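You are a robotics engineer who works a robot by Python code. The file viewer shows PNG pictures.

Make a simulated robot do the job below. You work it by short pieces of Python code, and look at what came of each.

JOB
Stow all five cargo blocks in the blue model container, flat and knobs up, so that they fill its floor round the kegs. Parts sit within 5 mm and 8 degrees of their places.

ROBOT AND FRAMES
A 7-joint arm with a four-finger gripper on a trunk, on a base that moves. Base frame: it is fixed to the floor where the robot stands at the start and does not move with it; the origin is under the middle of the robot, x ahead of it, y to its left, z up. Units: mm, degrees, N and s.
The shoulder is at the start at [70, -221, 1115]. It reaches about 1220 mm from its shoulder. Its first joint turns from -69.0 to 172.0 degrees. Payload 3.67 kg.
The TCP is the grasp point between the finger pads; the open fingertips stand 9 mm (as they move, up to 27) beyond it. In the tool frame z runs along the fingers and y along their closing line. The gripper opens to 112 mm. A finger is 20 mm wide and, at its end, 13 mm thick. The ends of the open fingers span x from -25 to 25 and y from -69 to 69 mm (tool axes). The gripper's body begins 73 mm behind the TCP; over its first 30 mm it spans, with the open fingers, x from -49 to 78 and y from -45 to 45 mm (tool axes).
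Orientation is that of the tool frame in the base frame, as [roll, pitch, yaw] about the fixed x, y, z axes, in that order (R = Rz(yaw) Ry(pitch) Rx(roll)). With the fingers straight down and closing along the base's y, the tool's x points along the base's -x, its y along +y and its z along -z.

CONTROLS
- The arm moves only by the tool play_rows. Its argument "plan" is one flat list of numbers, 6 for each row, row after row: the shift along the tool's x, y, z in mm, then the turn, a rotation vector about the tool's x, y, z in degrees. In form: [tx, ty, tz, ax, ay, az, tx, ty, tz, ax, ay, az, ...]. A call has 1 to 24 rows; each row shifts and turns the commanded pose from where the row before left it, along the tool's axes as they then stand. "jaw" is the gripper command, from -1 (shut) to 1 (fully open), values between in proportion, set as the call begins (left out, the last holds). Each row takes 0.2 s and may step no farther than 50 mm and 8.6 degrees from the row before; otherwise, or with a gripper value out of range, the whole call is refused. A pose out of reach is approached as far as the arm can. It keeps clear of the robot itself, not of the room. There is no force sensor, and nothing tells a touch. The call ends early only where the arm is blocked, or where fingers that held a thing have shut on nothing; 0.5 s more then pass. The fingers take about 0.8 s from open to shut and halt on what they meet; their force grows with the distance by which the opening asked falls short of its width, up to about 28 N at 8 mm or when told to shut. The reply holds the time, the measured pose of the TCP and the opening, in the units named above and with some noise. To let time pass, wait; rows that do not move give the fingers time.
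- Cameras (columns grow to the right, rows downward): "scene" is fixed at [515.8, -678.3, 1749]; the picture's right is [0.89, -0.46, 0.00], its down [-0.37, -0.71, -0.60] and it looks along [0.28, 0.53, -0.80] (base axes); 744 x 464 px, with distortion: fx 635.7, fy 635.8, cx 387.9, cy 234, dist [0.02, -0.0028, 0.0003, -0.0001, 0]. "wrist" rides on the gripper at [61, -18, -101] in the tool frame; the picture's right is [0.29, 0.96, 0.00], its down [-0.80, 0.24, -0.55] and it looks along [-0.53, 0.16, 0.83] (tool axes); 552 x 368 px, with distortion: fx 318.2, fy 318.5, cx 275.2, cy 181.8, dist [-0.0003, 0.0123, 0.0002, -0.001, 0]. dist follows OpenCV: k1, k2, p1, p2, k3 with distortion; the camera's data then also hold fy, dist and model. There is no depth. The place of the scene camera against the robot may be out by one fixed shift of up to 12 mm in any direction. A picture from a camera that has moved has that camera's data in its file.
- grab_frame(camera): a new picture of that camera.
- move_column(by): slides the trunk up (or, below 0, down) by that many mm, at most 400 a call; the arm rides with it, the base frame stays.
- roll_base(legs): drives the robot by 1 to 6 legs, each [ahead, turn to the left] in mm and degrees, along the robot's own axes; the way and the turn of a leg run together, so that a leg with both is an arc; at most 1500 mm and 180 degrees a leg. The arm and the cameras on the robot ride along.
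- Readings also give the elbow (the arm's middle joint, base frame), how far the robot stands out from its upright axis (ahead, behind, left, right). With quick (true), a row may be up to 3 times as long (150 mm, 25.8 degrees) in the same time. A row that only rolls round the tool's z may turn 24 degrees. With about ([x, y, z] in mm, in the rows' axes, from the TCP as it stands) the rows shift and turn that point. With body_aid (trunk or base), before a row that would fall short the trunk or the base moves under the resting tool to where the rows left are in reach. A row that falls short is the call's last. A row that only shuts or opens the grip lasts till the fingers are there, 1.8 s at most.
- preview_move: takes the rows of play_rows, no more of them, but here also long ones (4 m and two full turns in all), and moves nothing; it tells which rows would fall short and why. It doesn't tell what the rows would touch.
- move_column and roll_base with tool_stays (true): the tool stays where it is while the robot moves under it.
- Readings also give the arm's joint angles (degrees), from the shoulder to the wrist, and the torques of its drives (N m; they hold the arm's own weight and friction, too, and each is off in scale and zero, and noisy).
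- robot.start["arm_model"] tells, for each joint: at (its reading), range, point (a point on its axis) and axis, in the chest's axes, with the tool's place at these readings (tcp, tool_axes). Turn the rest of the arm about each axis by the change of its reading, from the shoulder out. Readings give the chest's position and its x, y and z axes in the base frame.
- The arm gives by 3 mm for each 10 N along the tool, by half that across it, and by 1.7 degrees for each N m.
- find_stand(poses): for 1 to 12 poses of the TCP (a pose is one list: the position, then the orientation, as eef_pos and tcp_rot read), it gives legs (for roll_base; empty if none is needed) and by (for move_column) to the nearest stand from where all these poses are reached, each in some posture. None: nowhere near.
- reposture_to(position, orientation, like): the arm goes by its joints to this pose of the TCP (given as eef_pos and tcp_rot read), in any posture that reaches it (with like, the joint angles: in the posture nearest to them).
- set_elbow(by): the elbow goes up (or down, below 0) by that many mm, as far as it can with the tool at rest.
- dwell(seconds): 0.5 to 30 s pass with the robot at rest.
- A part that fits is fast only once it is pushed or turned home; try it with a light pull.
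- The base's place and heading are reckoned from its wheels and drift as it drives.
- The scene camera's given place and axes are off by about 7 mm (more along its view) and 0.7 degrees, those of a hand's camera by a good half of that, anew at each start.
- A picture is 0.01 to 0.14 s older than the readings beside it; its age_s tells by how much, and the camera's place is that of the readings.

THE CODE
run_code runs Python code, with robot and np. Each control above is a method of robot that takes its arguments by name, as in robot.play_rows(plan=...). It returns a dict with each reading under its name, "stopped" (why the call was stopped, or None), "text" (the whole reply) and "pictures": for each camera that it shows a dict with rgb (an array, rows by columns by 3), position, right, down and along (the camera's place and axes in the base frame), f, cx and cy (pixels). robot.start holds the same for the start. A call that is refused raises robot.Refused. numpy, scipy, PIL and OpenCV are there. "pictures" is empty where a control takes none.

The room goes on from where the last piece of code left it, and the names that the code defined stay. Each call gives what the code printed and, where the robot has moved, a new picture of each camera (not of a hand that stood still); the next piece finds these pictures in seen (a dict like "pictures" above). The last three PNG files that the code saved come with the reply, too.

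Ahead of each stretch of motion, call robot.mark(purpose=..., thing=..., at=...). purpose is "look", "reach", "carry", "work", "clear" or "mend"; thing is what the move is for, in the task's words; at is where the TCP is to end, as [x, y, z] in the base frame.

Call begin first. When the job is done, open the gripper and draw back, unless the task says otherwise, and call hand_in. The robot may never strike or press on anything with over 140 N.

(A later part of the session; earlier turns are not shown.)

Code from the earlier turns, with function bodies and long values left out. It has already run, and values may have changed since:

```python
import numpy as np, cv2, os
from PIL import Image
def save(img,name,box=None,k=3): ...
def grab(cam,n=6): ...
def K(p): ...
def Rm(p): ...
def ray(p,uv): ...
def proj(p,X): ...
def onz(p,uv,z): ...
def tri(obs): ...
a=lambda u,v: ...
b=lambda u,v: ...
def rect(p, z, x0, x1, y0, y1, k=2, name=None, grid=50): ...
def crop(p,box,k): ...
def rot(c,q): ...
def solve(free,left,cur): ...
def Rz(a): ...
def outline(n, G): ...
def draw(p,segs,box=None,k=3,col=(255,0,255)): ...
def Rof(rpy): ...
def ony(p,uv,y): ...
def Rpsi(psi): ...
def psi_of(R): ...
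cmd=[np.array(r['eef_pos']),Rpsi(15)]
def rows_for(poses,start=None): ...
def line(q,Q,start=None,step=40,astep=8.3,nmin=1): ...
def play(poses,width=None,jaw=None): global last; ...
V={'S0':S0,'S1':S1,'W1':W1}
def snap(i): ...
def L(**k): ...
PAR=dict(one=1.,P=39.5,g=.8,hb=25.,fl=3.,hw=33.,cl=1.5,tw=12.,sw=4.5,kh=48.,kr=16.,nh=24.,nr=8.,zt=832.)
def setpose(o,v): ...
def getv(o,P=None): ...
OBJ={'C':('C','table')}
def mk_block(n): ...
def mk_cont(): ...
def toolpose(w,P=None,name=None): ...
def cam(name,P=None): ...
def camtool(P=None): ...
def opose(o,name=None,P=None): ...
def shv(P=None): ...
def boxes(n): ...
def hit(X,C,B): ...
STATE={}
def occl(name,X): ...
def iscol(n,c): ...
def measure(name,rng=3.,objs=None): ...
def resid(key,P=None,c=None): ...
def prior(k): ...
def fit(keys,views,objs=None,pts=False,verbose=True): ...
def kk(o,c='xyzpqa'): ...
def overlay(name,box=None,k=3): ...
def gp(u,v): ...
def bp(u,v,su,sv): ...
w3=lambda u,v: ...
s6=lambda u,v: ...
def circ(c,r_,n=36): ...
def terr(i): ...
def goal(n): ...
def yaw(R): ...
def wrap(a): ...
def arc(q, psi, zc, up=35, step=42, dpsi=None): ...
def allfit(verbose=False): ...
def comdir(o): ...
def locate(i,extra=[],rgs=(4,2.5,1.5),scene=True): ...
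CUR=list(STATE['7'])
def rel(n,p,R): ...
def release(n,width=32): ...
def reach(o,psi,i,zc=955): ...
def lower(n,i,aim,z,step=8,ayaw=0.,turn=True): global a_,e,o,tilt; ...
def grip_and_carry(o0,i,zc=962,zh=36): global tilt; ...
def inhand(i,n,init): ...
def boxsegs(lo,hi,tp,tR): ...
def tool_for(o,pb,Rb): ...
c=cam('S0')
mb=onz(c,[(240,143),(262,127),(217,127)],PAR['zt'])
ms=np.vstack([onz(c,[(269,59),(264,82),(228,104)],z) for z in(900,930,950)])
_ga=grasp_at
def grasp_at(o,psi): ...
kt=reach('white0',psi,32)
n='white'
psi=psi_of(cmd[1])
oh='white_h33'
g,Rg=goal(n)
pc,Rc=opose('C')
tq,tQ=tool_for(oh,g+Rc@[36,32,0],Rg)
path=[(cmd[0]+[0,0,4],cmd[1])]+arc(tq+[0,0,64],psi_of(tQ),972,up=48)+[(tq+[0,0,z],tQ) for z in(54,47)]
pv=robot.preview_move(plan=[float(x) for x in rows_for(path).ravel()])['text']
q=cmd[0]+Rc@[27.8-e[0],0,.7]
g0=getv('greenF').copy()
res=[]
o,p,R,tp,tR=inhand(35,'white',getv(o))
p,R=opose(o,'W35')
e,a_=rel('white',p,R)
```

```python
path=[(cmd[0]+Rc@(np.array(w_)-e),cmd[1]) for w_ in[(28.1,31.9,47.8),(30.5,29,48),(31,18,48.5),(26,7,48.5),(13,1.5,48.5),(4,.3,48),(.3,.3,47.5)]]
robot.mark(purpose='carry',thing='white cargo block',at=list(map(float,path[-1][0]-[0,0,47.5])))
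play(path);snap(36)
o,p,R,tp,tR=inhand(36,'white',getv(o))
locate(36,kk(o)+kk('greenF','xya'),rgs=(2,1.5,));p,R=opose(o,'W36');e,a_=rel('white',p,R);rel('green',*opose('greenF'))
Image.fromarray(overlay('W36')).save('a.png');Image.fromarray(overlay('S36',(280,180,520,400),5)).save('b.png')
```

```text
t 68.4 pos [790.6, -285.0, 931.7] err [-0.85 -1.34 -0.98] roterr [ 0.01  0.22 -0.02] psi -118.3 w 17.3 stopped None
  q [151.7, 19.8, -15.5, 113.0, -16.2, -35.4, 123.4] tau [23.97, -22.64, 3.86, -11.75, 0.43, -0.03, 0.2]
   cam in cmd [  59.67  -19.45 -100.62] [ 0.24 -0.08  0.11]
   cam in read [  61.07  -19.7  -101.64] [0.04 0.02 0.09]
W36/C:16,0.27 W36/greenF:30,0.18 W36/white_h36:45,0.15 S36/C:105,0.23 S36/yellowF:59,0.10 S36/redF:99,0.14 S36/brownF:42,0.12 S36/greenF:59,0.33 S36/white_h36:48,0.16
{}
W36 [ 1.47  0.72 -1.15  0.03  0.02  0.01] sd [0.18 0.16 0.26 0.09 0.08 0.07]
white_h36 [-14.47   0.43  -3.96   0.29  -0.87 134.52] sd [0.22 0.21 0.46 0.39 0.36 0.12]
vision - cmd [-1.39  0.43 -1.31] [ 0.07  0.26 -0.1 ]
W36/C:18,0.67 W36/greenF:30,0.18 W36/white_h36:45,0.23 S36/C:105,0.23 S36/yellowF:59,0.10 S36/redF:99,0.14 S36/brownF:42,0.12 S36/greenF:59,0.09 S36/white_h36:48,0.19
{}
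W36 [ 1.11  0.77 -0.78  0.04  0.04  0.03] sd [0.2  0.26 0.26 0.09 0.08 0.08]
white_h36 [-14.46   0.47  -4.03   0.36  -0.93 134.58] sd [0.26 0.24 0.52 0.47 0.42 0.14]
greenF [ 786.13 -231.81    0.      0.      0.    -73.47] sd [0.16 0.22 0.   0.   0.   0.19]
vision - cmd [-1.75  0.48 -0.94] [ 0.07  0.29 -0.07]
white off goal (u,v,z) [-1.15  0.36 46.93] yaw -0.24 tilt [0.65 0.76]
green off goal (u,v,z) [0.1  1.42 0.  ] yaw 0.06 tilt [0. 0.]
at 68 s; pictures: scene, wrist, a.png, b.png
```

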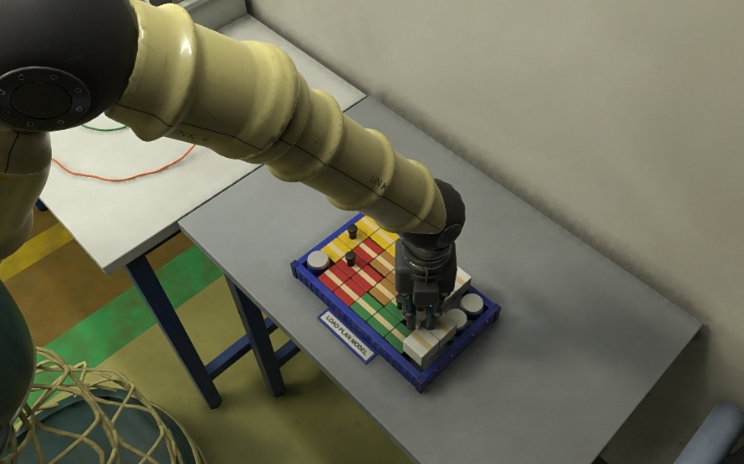

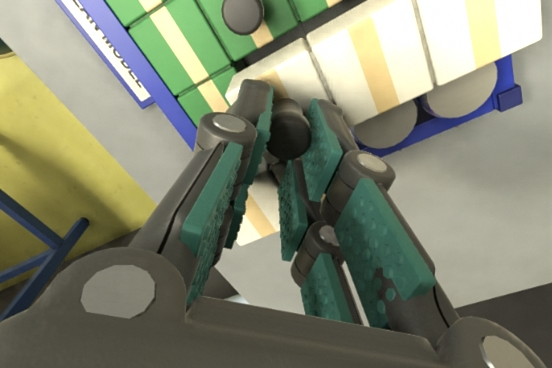

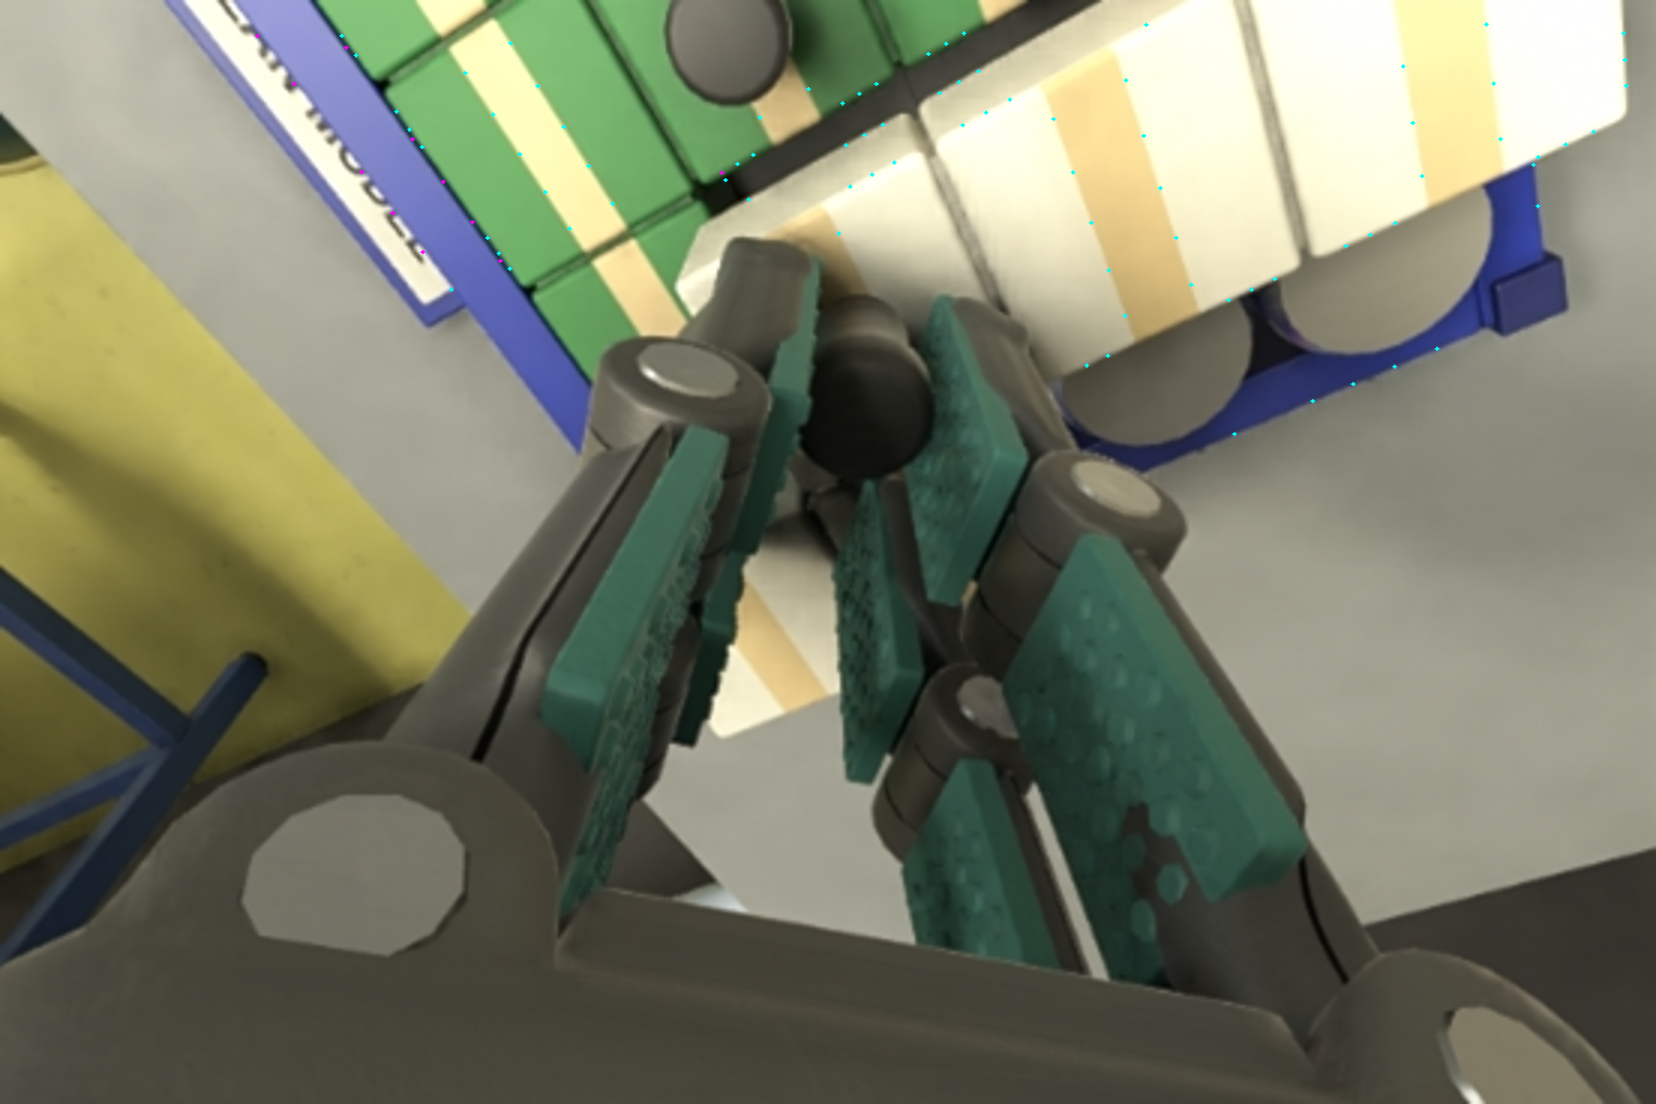

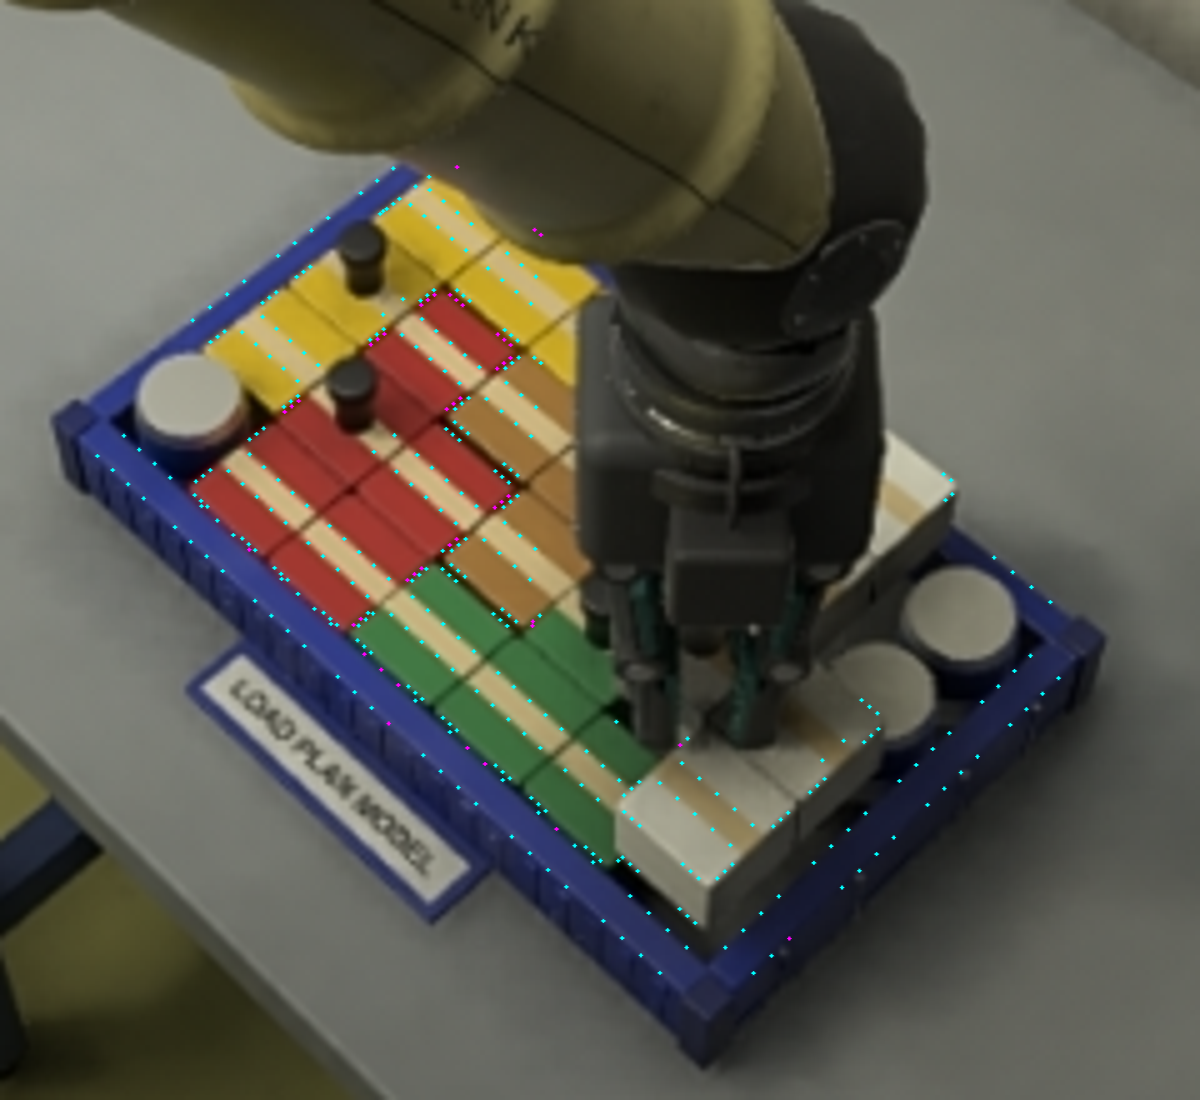

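```python
setpose(o,getv('white_h35'))
lower('white',37,(0,.4),32.5,step=5,turn=False)
save(V['W37']['rgb'],'b.png',(150,0,552,200),4)
```

```text
t 69.4 pos [791.6, -283.8, 917.4] err [-0.94 -0.5  -0.84] roterr [ 0.05  0.31 -0.02] psi -118.3 w 17.3 stopped None
  q [150.2, 20.0, -15.4, 112.8, -16.0, -34.1, 123.2] tau [24.27, -21.1, 3.21, -10.24, 0.4, 0.19, 0.2]
   cam in cmd [  61.66  -18.57 -100.26] [ 0.25 -0.16  0.09]
   cam in read [  62.36  -18.53 -101.11] [-0.05 -0.06  0.07]
W37/C:16,0.37 W37/greenF:28,0.25 W37/white_h37:45,0.17 S37/C:102,0.27 S37/yellowF:51,0.10 S37/redF:99,0.14 S37/brownF:44,0.12 S37/greenF:60,0.09 S37/white_h37:47,0.18
{}
W37 [ 0.16 -0.12 -0.45  0.02  0.06  0.04] sd [0.16 0.15 0.22 0.09 0.08 0.08]
white_h37 [-14.29   0.57  -4.08   0.2   -0.66 134.57] sd [0.23 0.22 0.47 0.4  0.36 0.12]
vision - cmd [-1.04  0.81 -0.9 ] [-0.01  0.35 -0.05]
white off goal (u,v,z) [ 0.71  0.55 32.46] yaw -0.22 tilt [0.66 0.52]
at 69 s; pictures: scene, wrist, a.png, b.png
```

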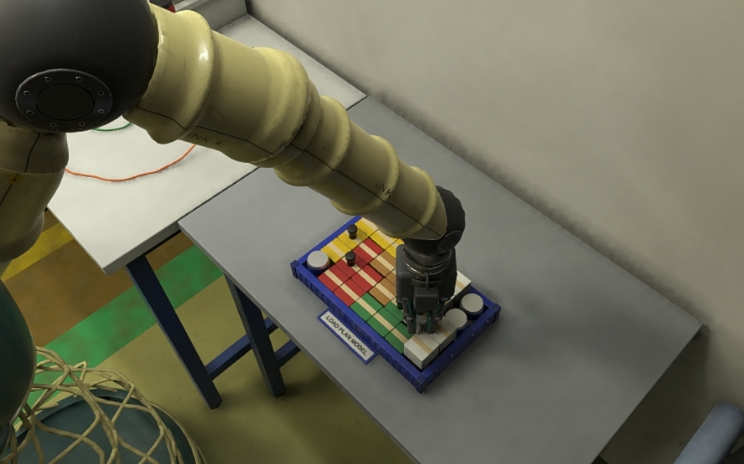

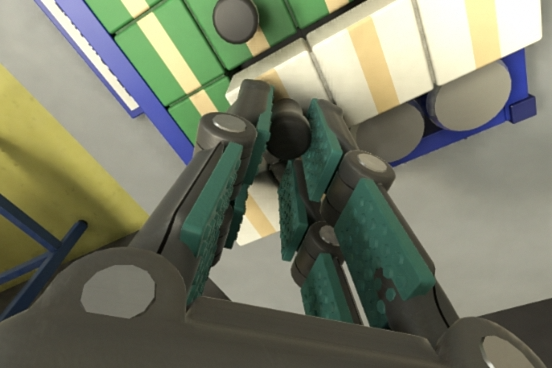

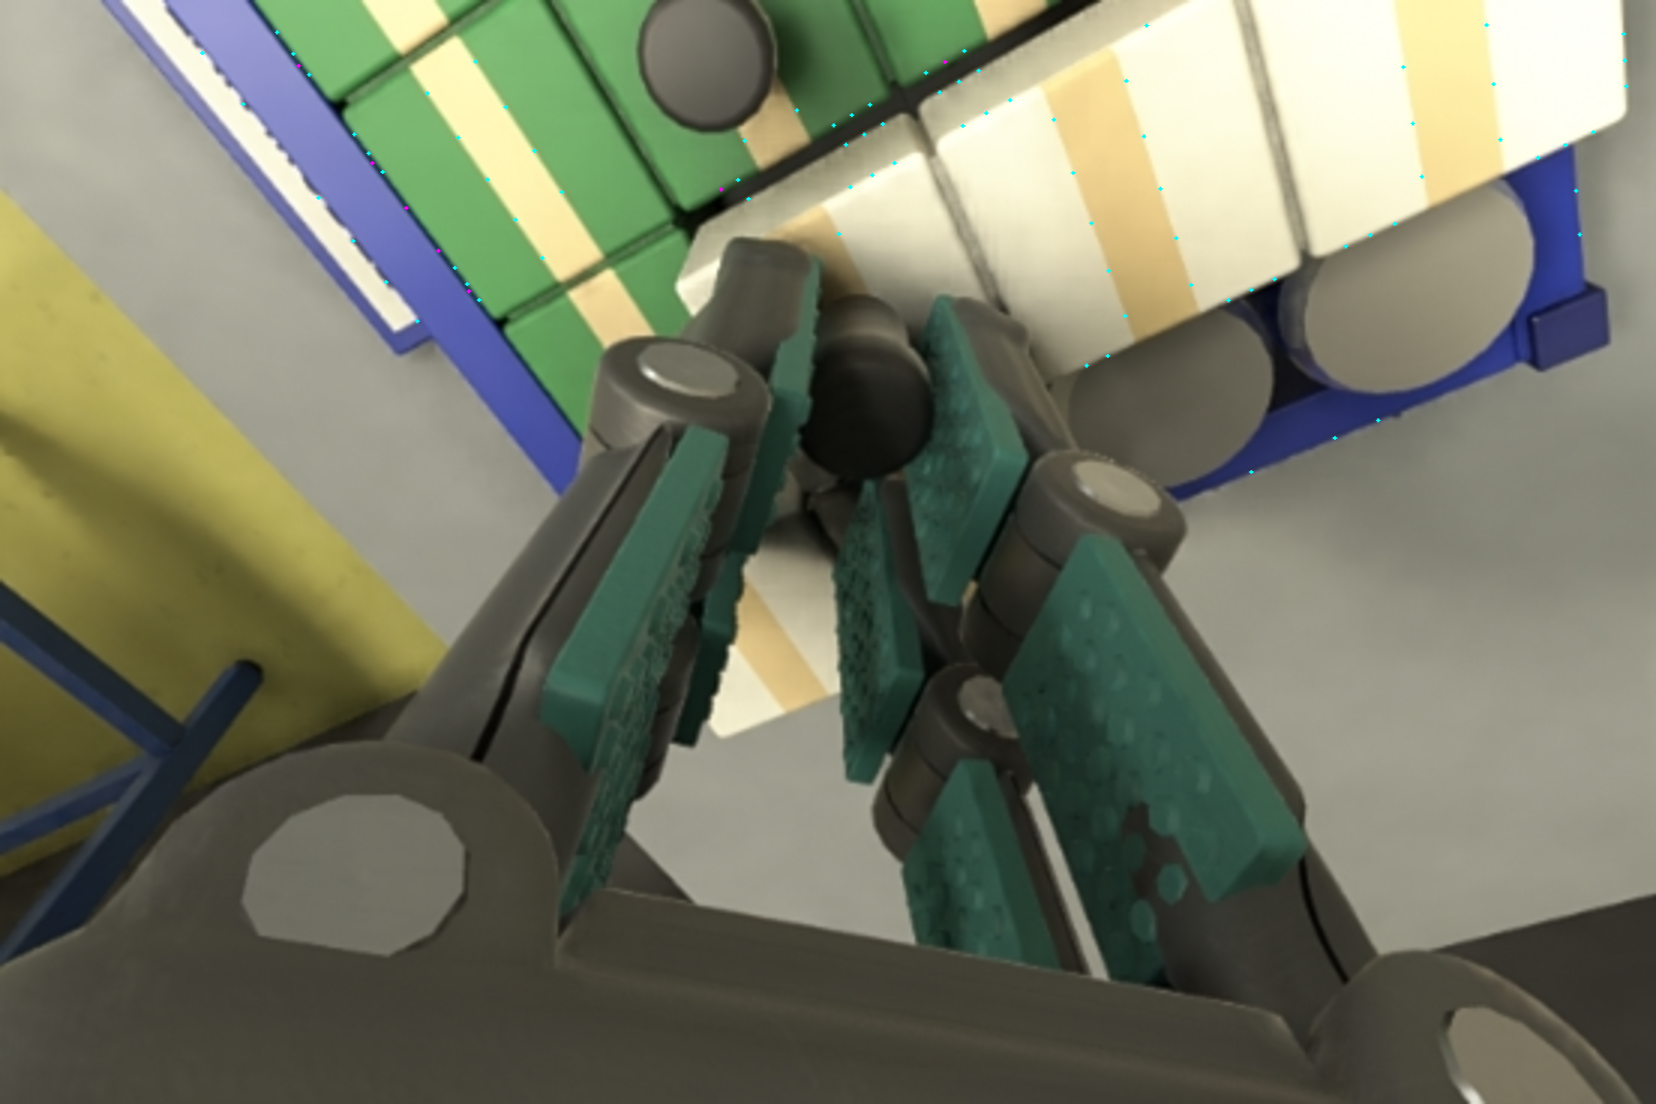

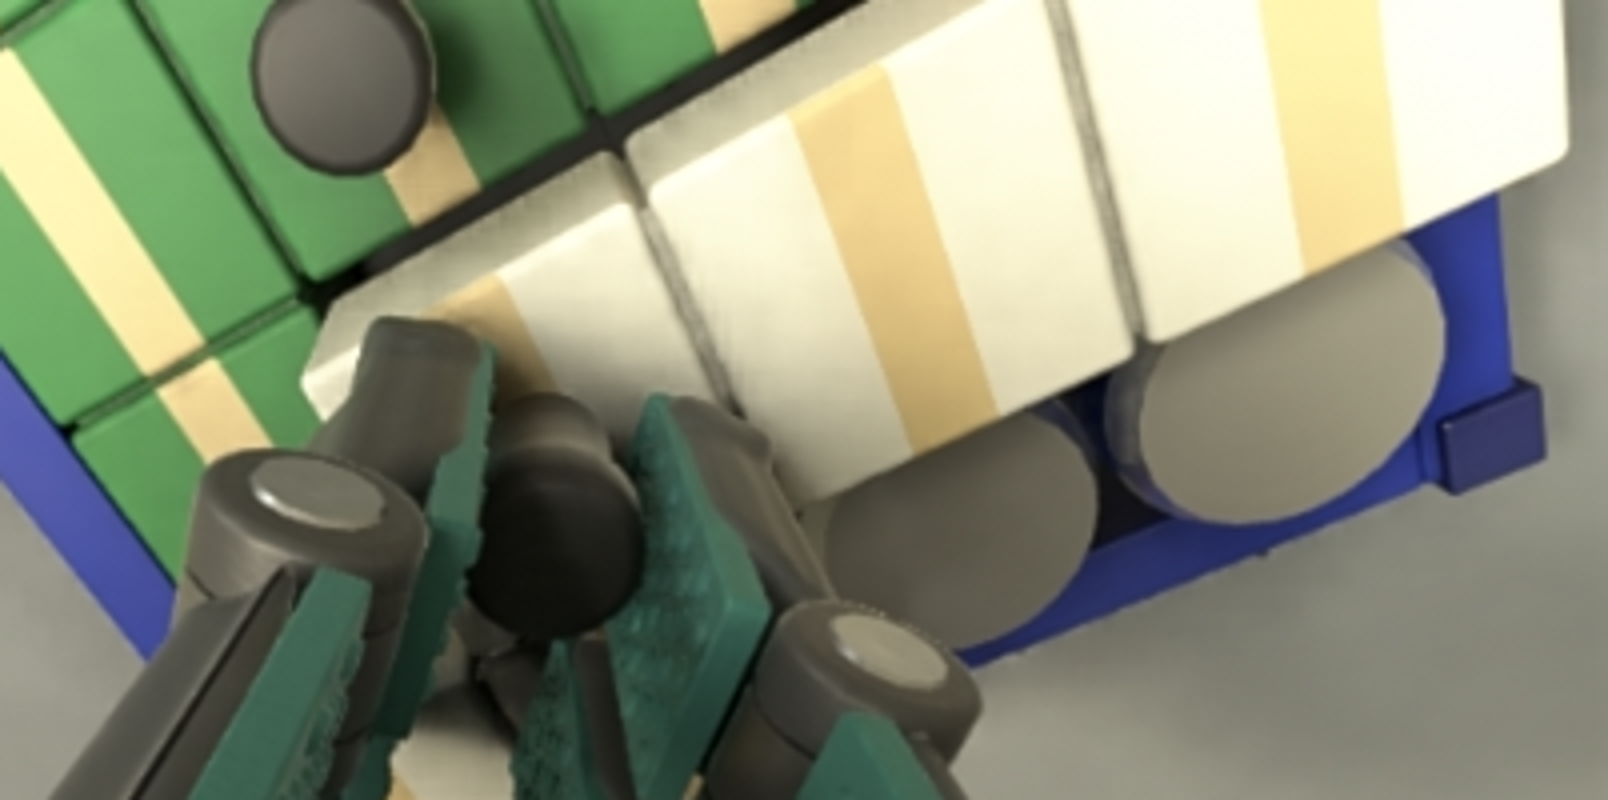

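```python
lower('white',38,(0,.45),22,step=4,turn=False)
if e[2]<24.5 and tilt<1.6: lower('white',39,(0,.5),0,step=7.5,turn=False)
```

```text
t 70.5 pos [790.7, -282.8, 907.4] err [-1.19  0.8  -0.38] roterr [ 0.01  0.45 -0.02] psi -118.3 w 17.3 stopped None
  q [149.1, 20.1, -15.4, 112.9, -15.9, -33.0, 123.1] tau [23.99, -19.92, 2.48, -10.82, 0.22, 0.1, 0.12]
   cam in cmd [ 61.69 -19.78 -99.82] [ 0.28 -0.13  0.04]
   cam in read [  61.2   -19.07 -100.28] [-0.12  0.07  0.02]
W38/C:15,0.45 W38/white_h38:38,0.16 S38/C:102,0.29 S38/yellowF:47,0.11 S38/redF:99,0.13 S38/brownF:42,0.12 S38/greenF:58,0.09 S38/white_h38:41,0.23 W38/greenF:28,0.29
{}
W38 [ 1.03 -0.25 -0.23 -0.    0.04 -0.01] sd [0.16 0.14 0.2  0.09 0.08 0.08]
white_h38 [-14.32   0.5   -4.85   0.92  -1.02 134.67] sd [0.28 0.26 0.63 0.69 0.57 0.13]
vision - cmd [-1.2   1.35 -1.15] [ 0.02  0.35 -0.05]
white off goal (u,v,z) [ 0.23  0.39 20.99] yaw -0.13 tilt [0.4  1.25]
t 71.6 pos [790.1, -284.2, 886.1] err [-1.54 -0.64 -0.69] roterr [ 0.01  0.45 -0.02] psi -118.3 w 17.3 stopped None
  q [147.3, 20.8, -15.0, 113.0, -16.8, -31.0, 123.8] tau [25.41, -20.37, 2.76, -9.57, 0.37, 0.03, 0.13]
   cam in cmd [ 59.67 -18.18 -99.01] [ 0.27 -0.15  0.03]
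   cam in read [ 60.61 -17.85 -99.79] [-0.13  0.05  0.01]
W39/C:11,0.83 W39/greenF:27,0.49 W39/white_h39:38,0.12 S39/C:102,0.29 S39/yellowF:39,0.10 S39/redF:99,0.13 S39/brownF:42,0.12 S39/greenF:55,0.09 S39/white_h39:40,0.11
{}
W39 [0.41 1.43 0.7  0.02 0.04 0.04] sd [0.18 0.17 0.32 0.09 0.09 0.08]
white_h39 [-14.3    0.51  -4.39   0.55  -0.65 134.62] sd [0.27 0.22 0.55 0.58 0.54 0.13]
vision - cmd [-1.35  0.45 -1.02] [0.02 0.35 0.  ]
white off goal (u,v,z) [-0.42  0.17  0.6 ] yaw -0.12 tilt [0.39 0.73]
at 72 s; pictures: scene, wrist, a.png
```

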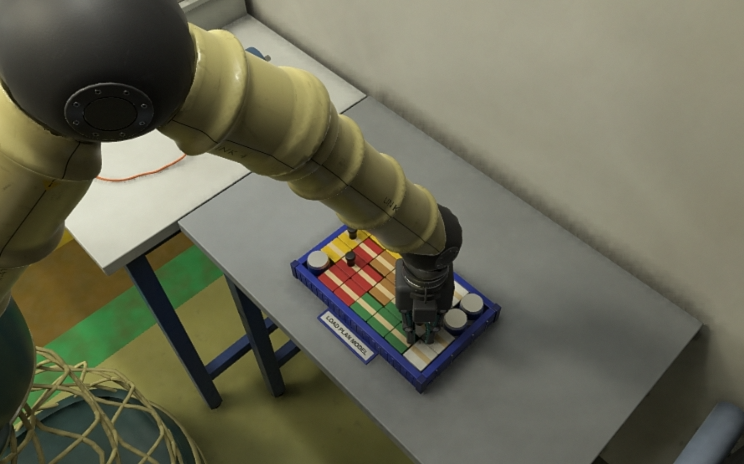

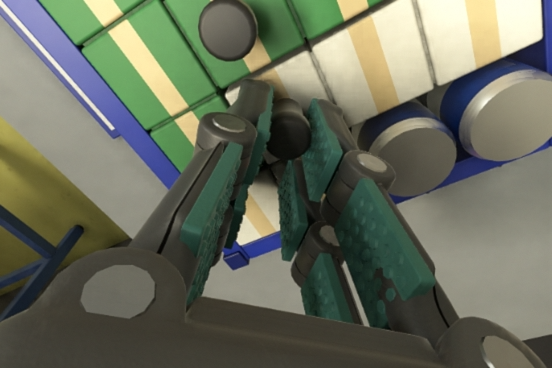

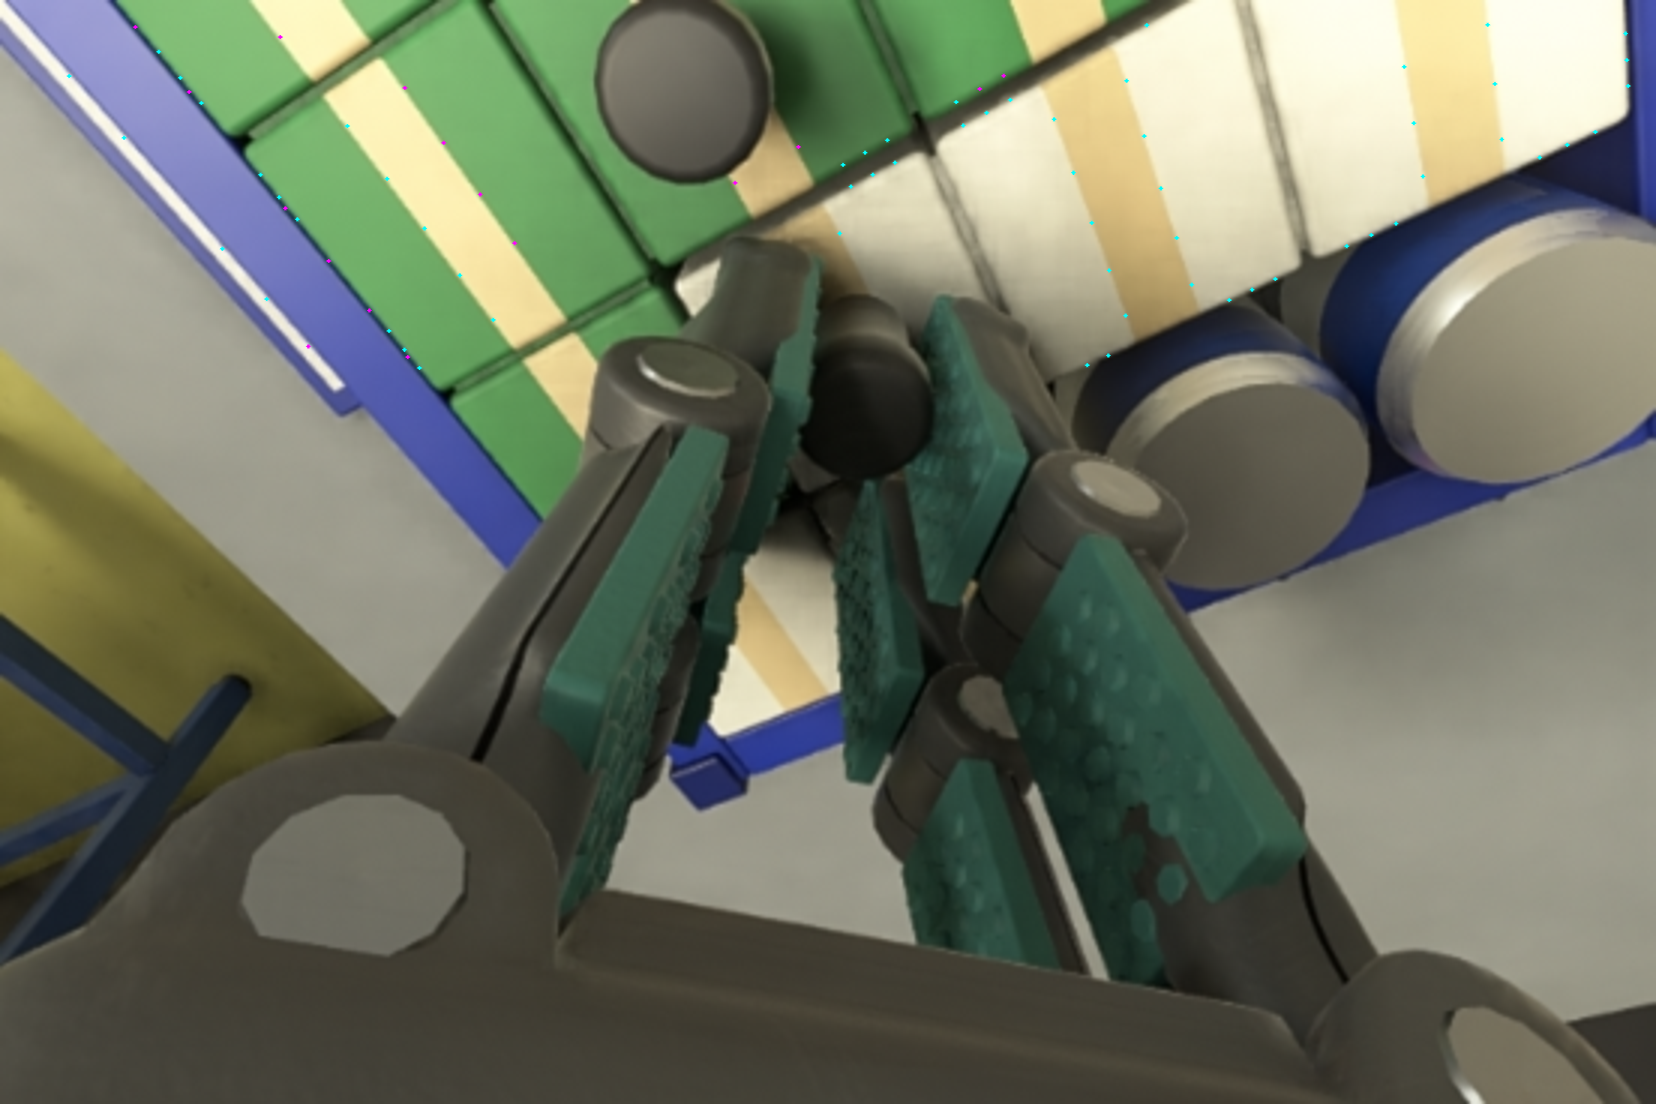

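```python
release('white',28)
end=np.array([835,-175,1060.])
robot.mark(purpose='clear',thing='white cargo block',at=list(map(float,end)))
play([(cmd[0]+[0,0,z],cmd[1]) for z in(12,45)])
play(line(end,cmd[1],step=40),jaw=1);snap(40)
STATE['40']=list(CUR)
Fs=[x for x in CUR if x[-1]=='F']
locate(40,[],rgs=(3,2))
locate(40,sum([kk(x,'xya') for x in Fs],[])+kk('C','xya'),rgs=(1.5,))
for x in Fs: rel(x[:-1],*opose(x))
print('with height and tilt free')
fit(kk('W40')+sum([kk(x) for x in Fs],[]),['W40','S40'],verbose=False)
for x in Fs: rel(x[:-1],*opose(x))
save(V['S40']['rgb'],'a.png',(280,190,520,400),6);save(V['W40']['rgb'],'b.png',None,3)
```

```text
t 72.1 pos [789.7, -285.0, 885.7] err [-1.94 -1.44 -1.09] roterr [ 0.01  0.45 -0.02] psi -118.3 w 27.9 stopped None
  q [147.3, 20.8, -15.0, 113.0, -16.8, -31.1, 123.8] tau [24.16, -20.19, 2.5, -8.85, 0.33, 0.18, 0.17]
t 73.0 pos [789.5, -284.2, 931.3] err [-2.14 -0.64 -0.49] roterr [ 0.09  0.18 -0.12] psi -118.4 w 27.9 stopped None
  q [151.6, 19.6, -15.7, 113.0, -15.5, -35.1, 122.8] tau [24.2, -19.91, 2.7, -10.45, 0.32, 0.1, 0.05]
t 74.6 pos [834.8, -177.3, 1059.0] err [-0.2 -2.3 -1. ] roterr [ 0.14  0.04 -0.12] psi -118.4 w 111.7 stopped None
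  q [155.6, 12.3, -7.2, 104.5, -10.5, -50.0, 128.4] tau [24.48, -13.82, 2.62, -12.4, 0.41, 0.2, 0.12]
   cam in cmd [  58.9   -17.16 -100.2 ] [0.19 0.07 0.09]
   cam in read [  61.16  -18.37 -101.06] [ 0.09 -0.03 -0.03]
W40/C:68,0.38 W40/yellowF:14,0.27 W40/redF:58,0.16 W40/brownF:105,0.13 W40/greenF:99,0.16 W40/whiteF:105,0.19 S40/C:137,0.25 S40/yellowF:95,0.06 S40/redF:99,0.14 S40/brownF:114,0.12 S40/greenF:111,0.14 S40/whiteF:99,0.21
{}
W40 [ 0.88  1.46  0.14  0.02 -0.03 -0.12] sd [0.27 0.26 0.23 0.07 0.07 0.04]
vision - cmd [-0.1  -0.4  -0.59] [ 0.17  0.1  -0.2 ]
W40/C:68,0.19 W40/yellowF:14,0.09 W40/redF:58,0.12 W40/brownF:105,0.15 W40/greenF:99,0.18 W40/whiteF:105,0.13 S40/C:137,0.28 S40/yellowF:96,0.06 S40/redF:99,0.16 S40/brownF:114,0.15 S40/greenF:111,0.14 S40/whiteF:99,0.13
{}
W40 [ 0.79  1.51 -0.03  0.06 -0.02 -0.04] sd [0.28 0.29 0.26 0.07 0.07 0.05]
yellowF [ 780.14  -67.9     0.      0.      0.   -163.86] sd [0.19 0.22 0.   0.   0.   0.16]
redF [ 751.52 -117.75    0.      0.      0.    106.35] sd [0.16 0.21 0.   0.   0.   0.19]
brownF [ 814.5  -182.37    0.      0.      0.     16.51] sd [0.1  0.18 0.   0.   0.   0.11]
greenF [ 786.08 -231.38    0.      0.      0.    -73.44] sd [0.12 0.22 0.   0.   0.   0.14]
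whiteF [ 797.73 -270.89    0.      0.      0.     16.38] sd [0.12 0.17 0.   0.   0.   0.13]
C [ 794.53 -188.95    0.      0.      0.     16.58] sd [0.13 0.19 0.   0.   0.   0.08]
vision - cmd [-0.19 -0.34 -0.76] [ 0.21  0.11 -0.13]
yellow off goal (u,v,z) [0.75 0.12 0.  ] yaw -0.44 tilt [0. 0.]
red off goal (u,v,z) [-0.9   0.51  0.  ] yaw -0.23 tilt [0. 0.]
brown off goal (u,v,z) [1.02 0.61 0.  ] yaw -0.07 tilt [0. 0.]
green off goal (u,v,z) [-0.21  1.75  0.  ] yaw -0.02 tilt [0. 0.]
white off goal (u,v,z) [-0.32  0.55  0.  ] yaw -0.20 tilt [0. 0.]
with height and tilt free
yellow off goal (u,v,z) [ 0.23 -0.13  0.81] yaw -0.25 tilt [ 0.26 -0.19]
red off goal (u,v,z) [-0.87  0.52  0.63] yaw -0.25 tilt [-0.17 -0.46]
brown off goal (u,v,z) [0.95 0.56 0.2 ] yaw -0.07 tilt [-0.02 -0.31]
green off goal (u,v,z) [-0.17  1.59  0.11] yaw -0.00 tilt [-0.26  0.06]
white off goal (u,v,z) [-0.31  0.42  0.31] yaw -0.18 tilt [-0.18  0.16]
at 75 s; pictures: scene, wrist, a.png, b.png
```

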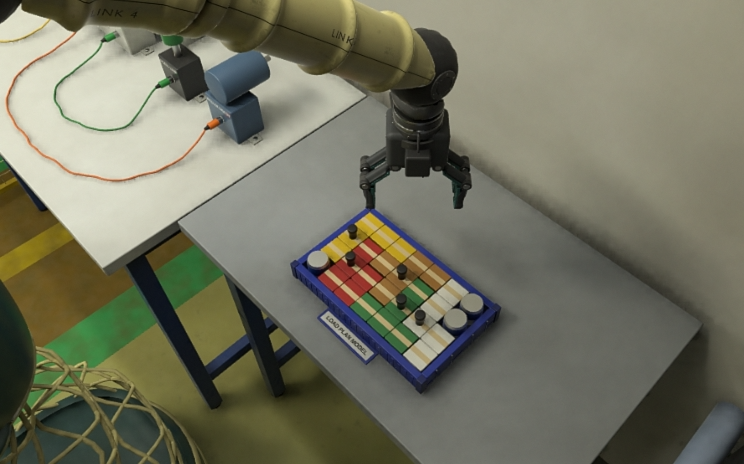

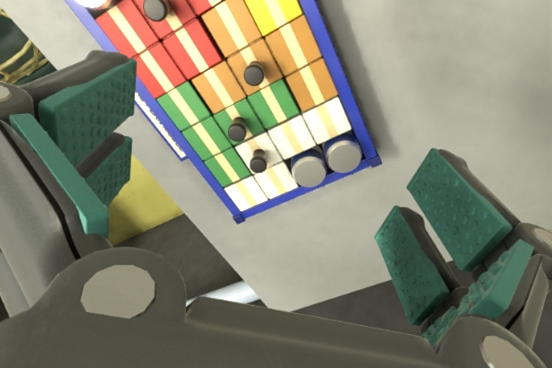

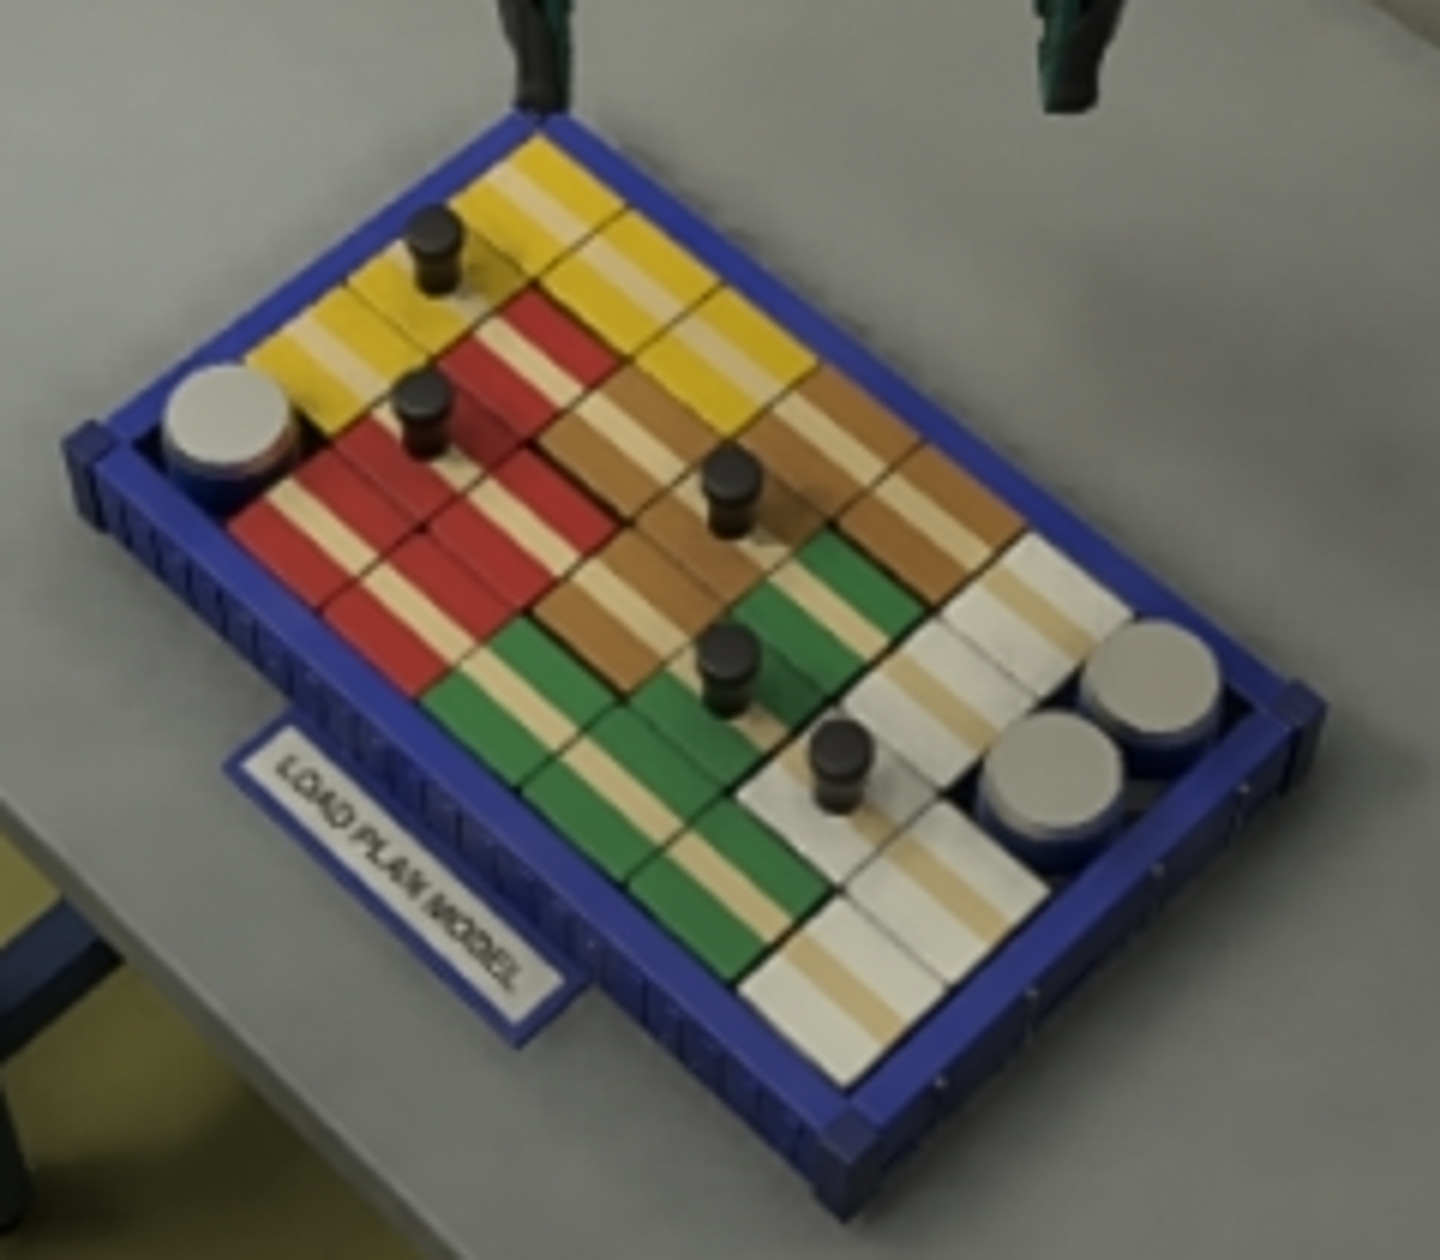

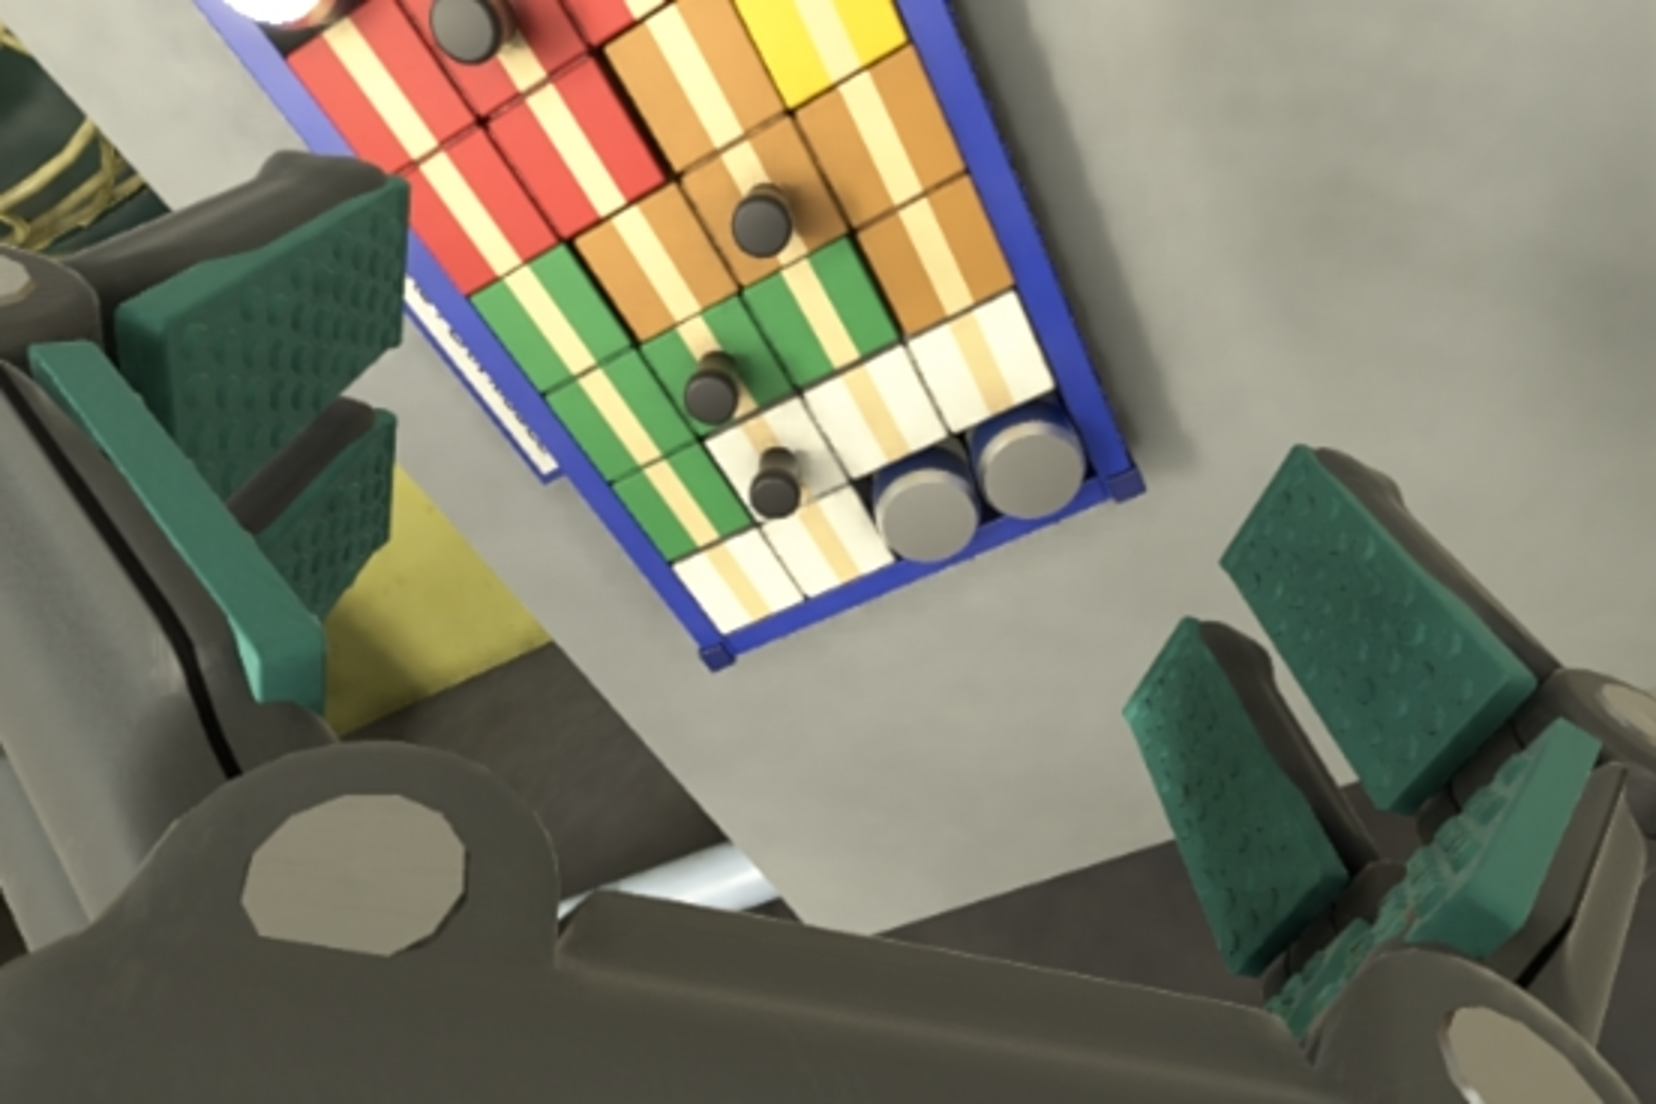

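Request:
hand_in()

```text
Handed in.
```

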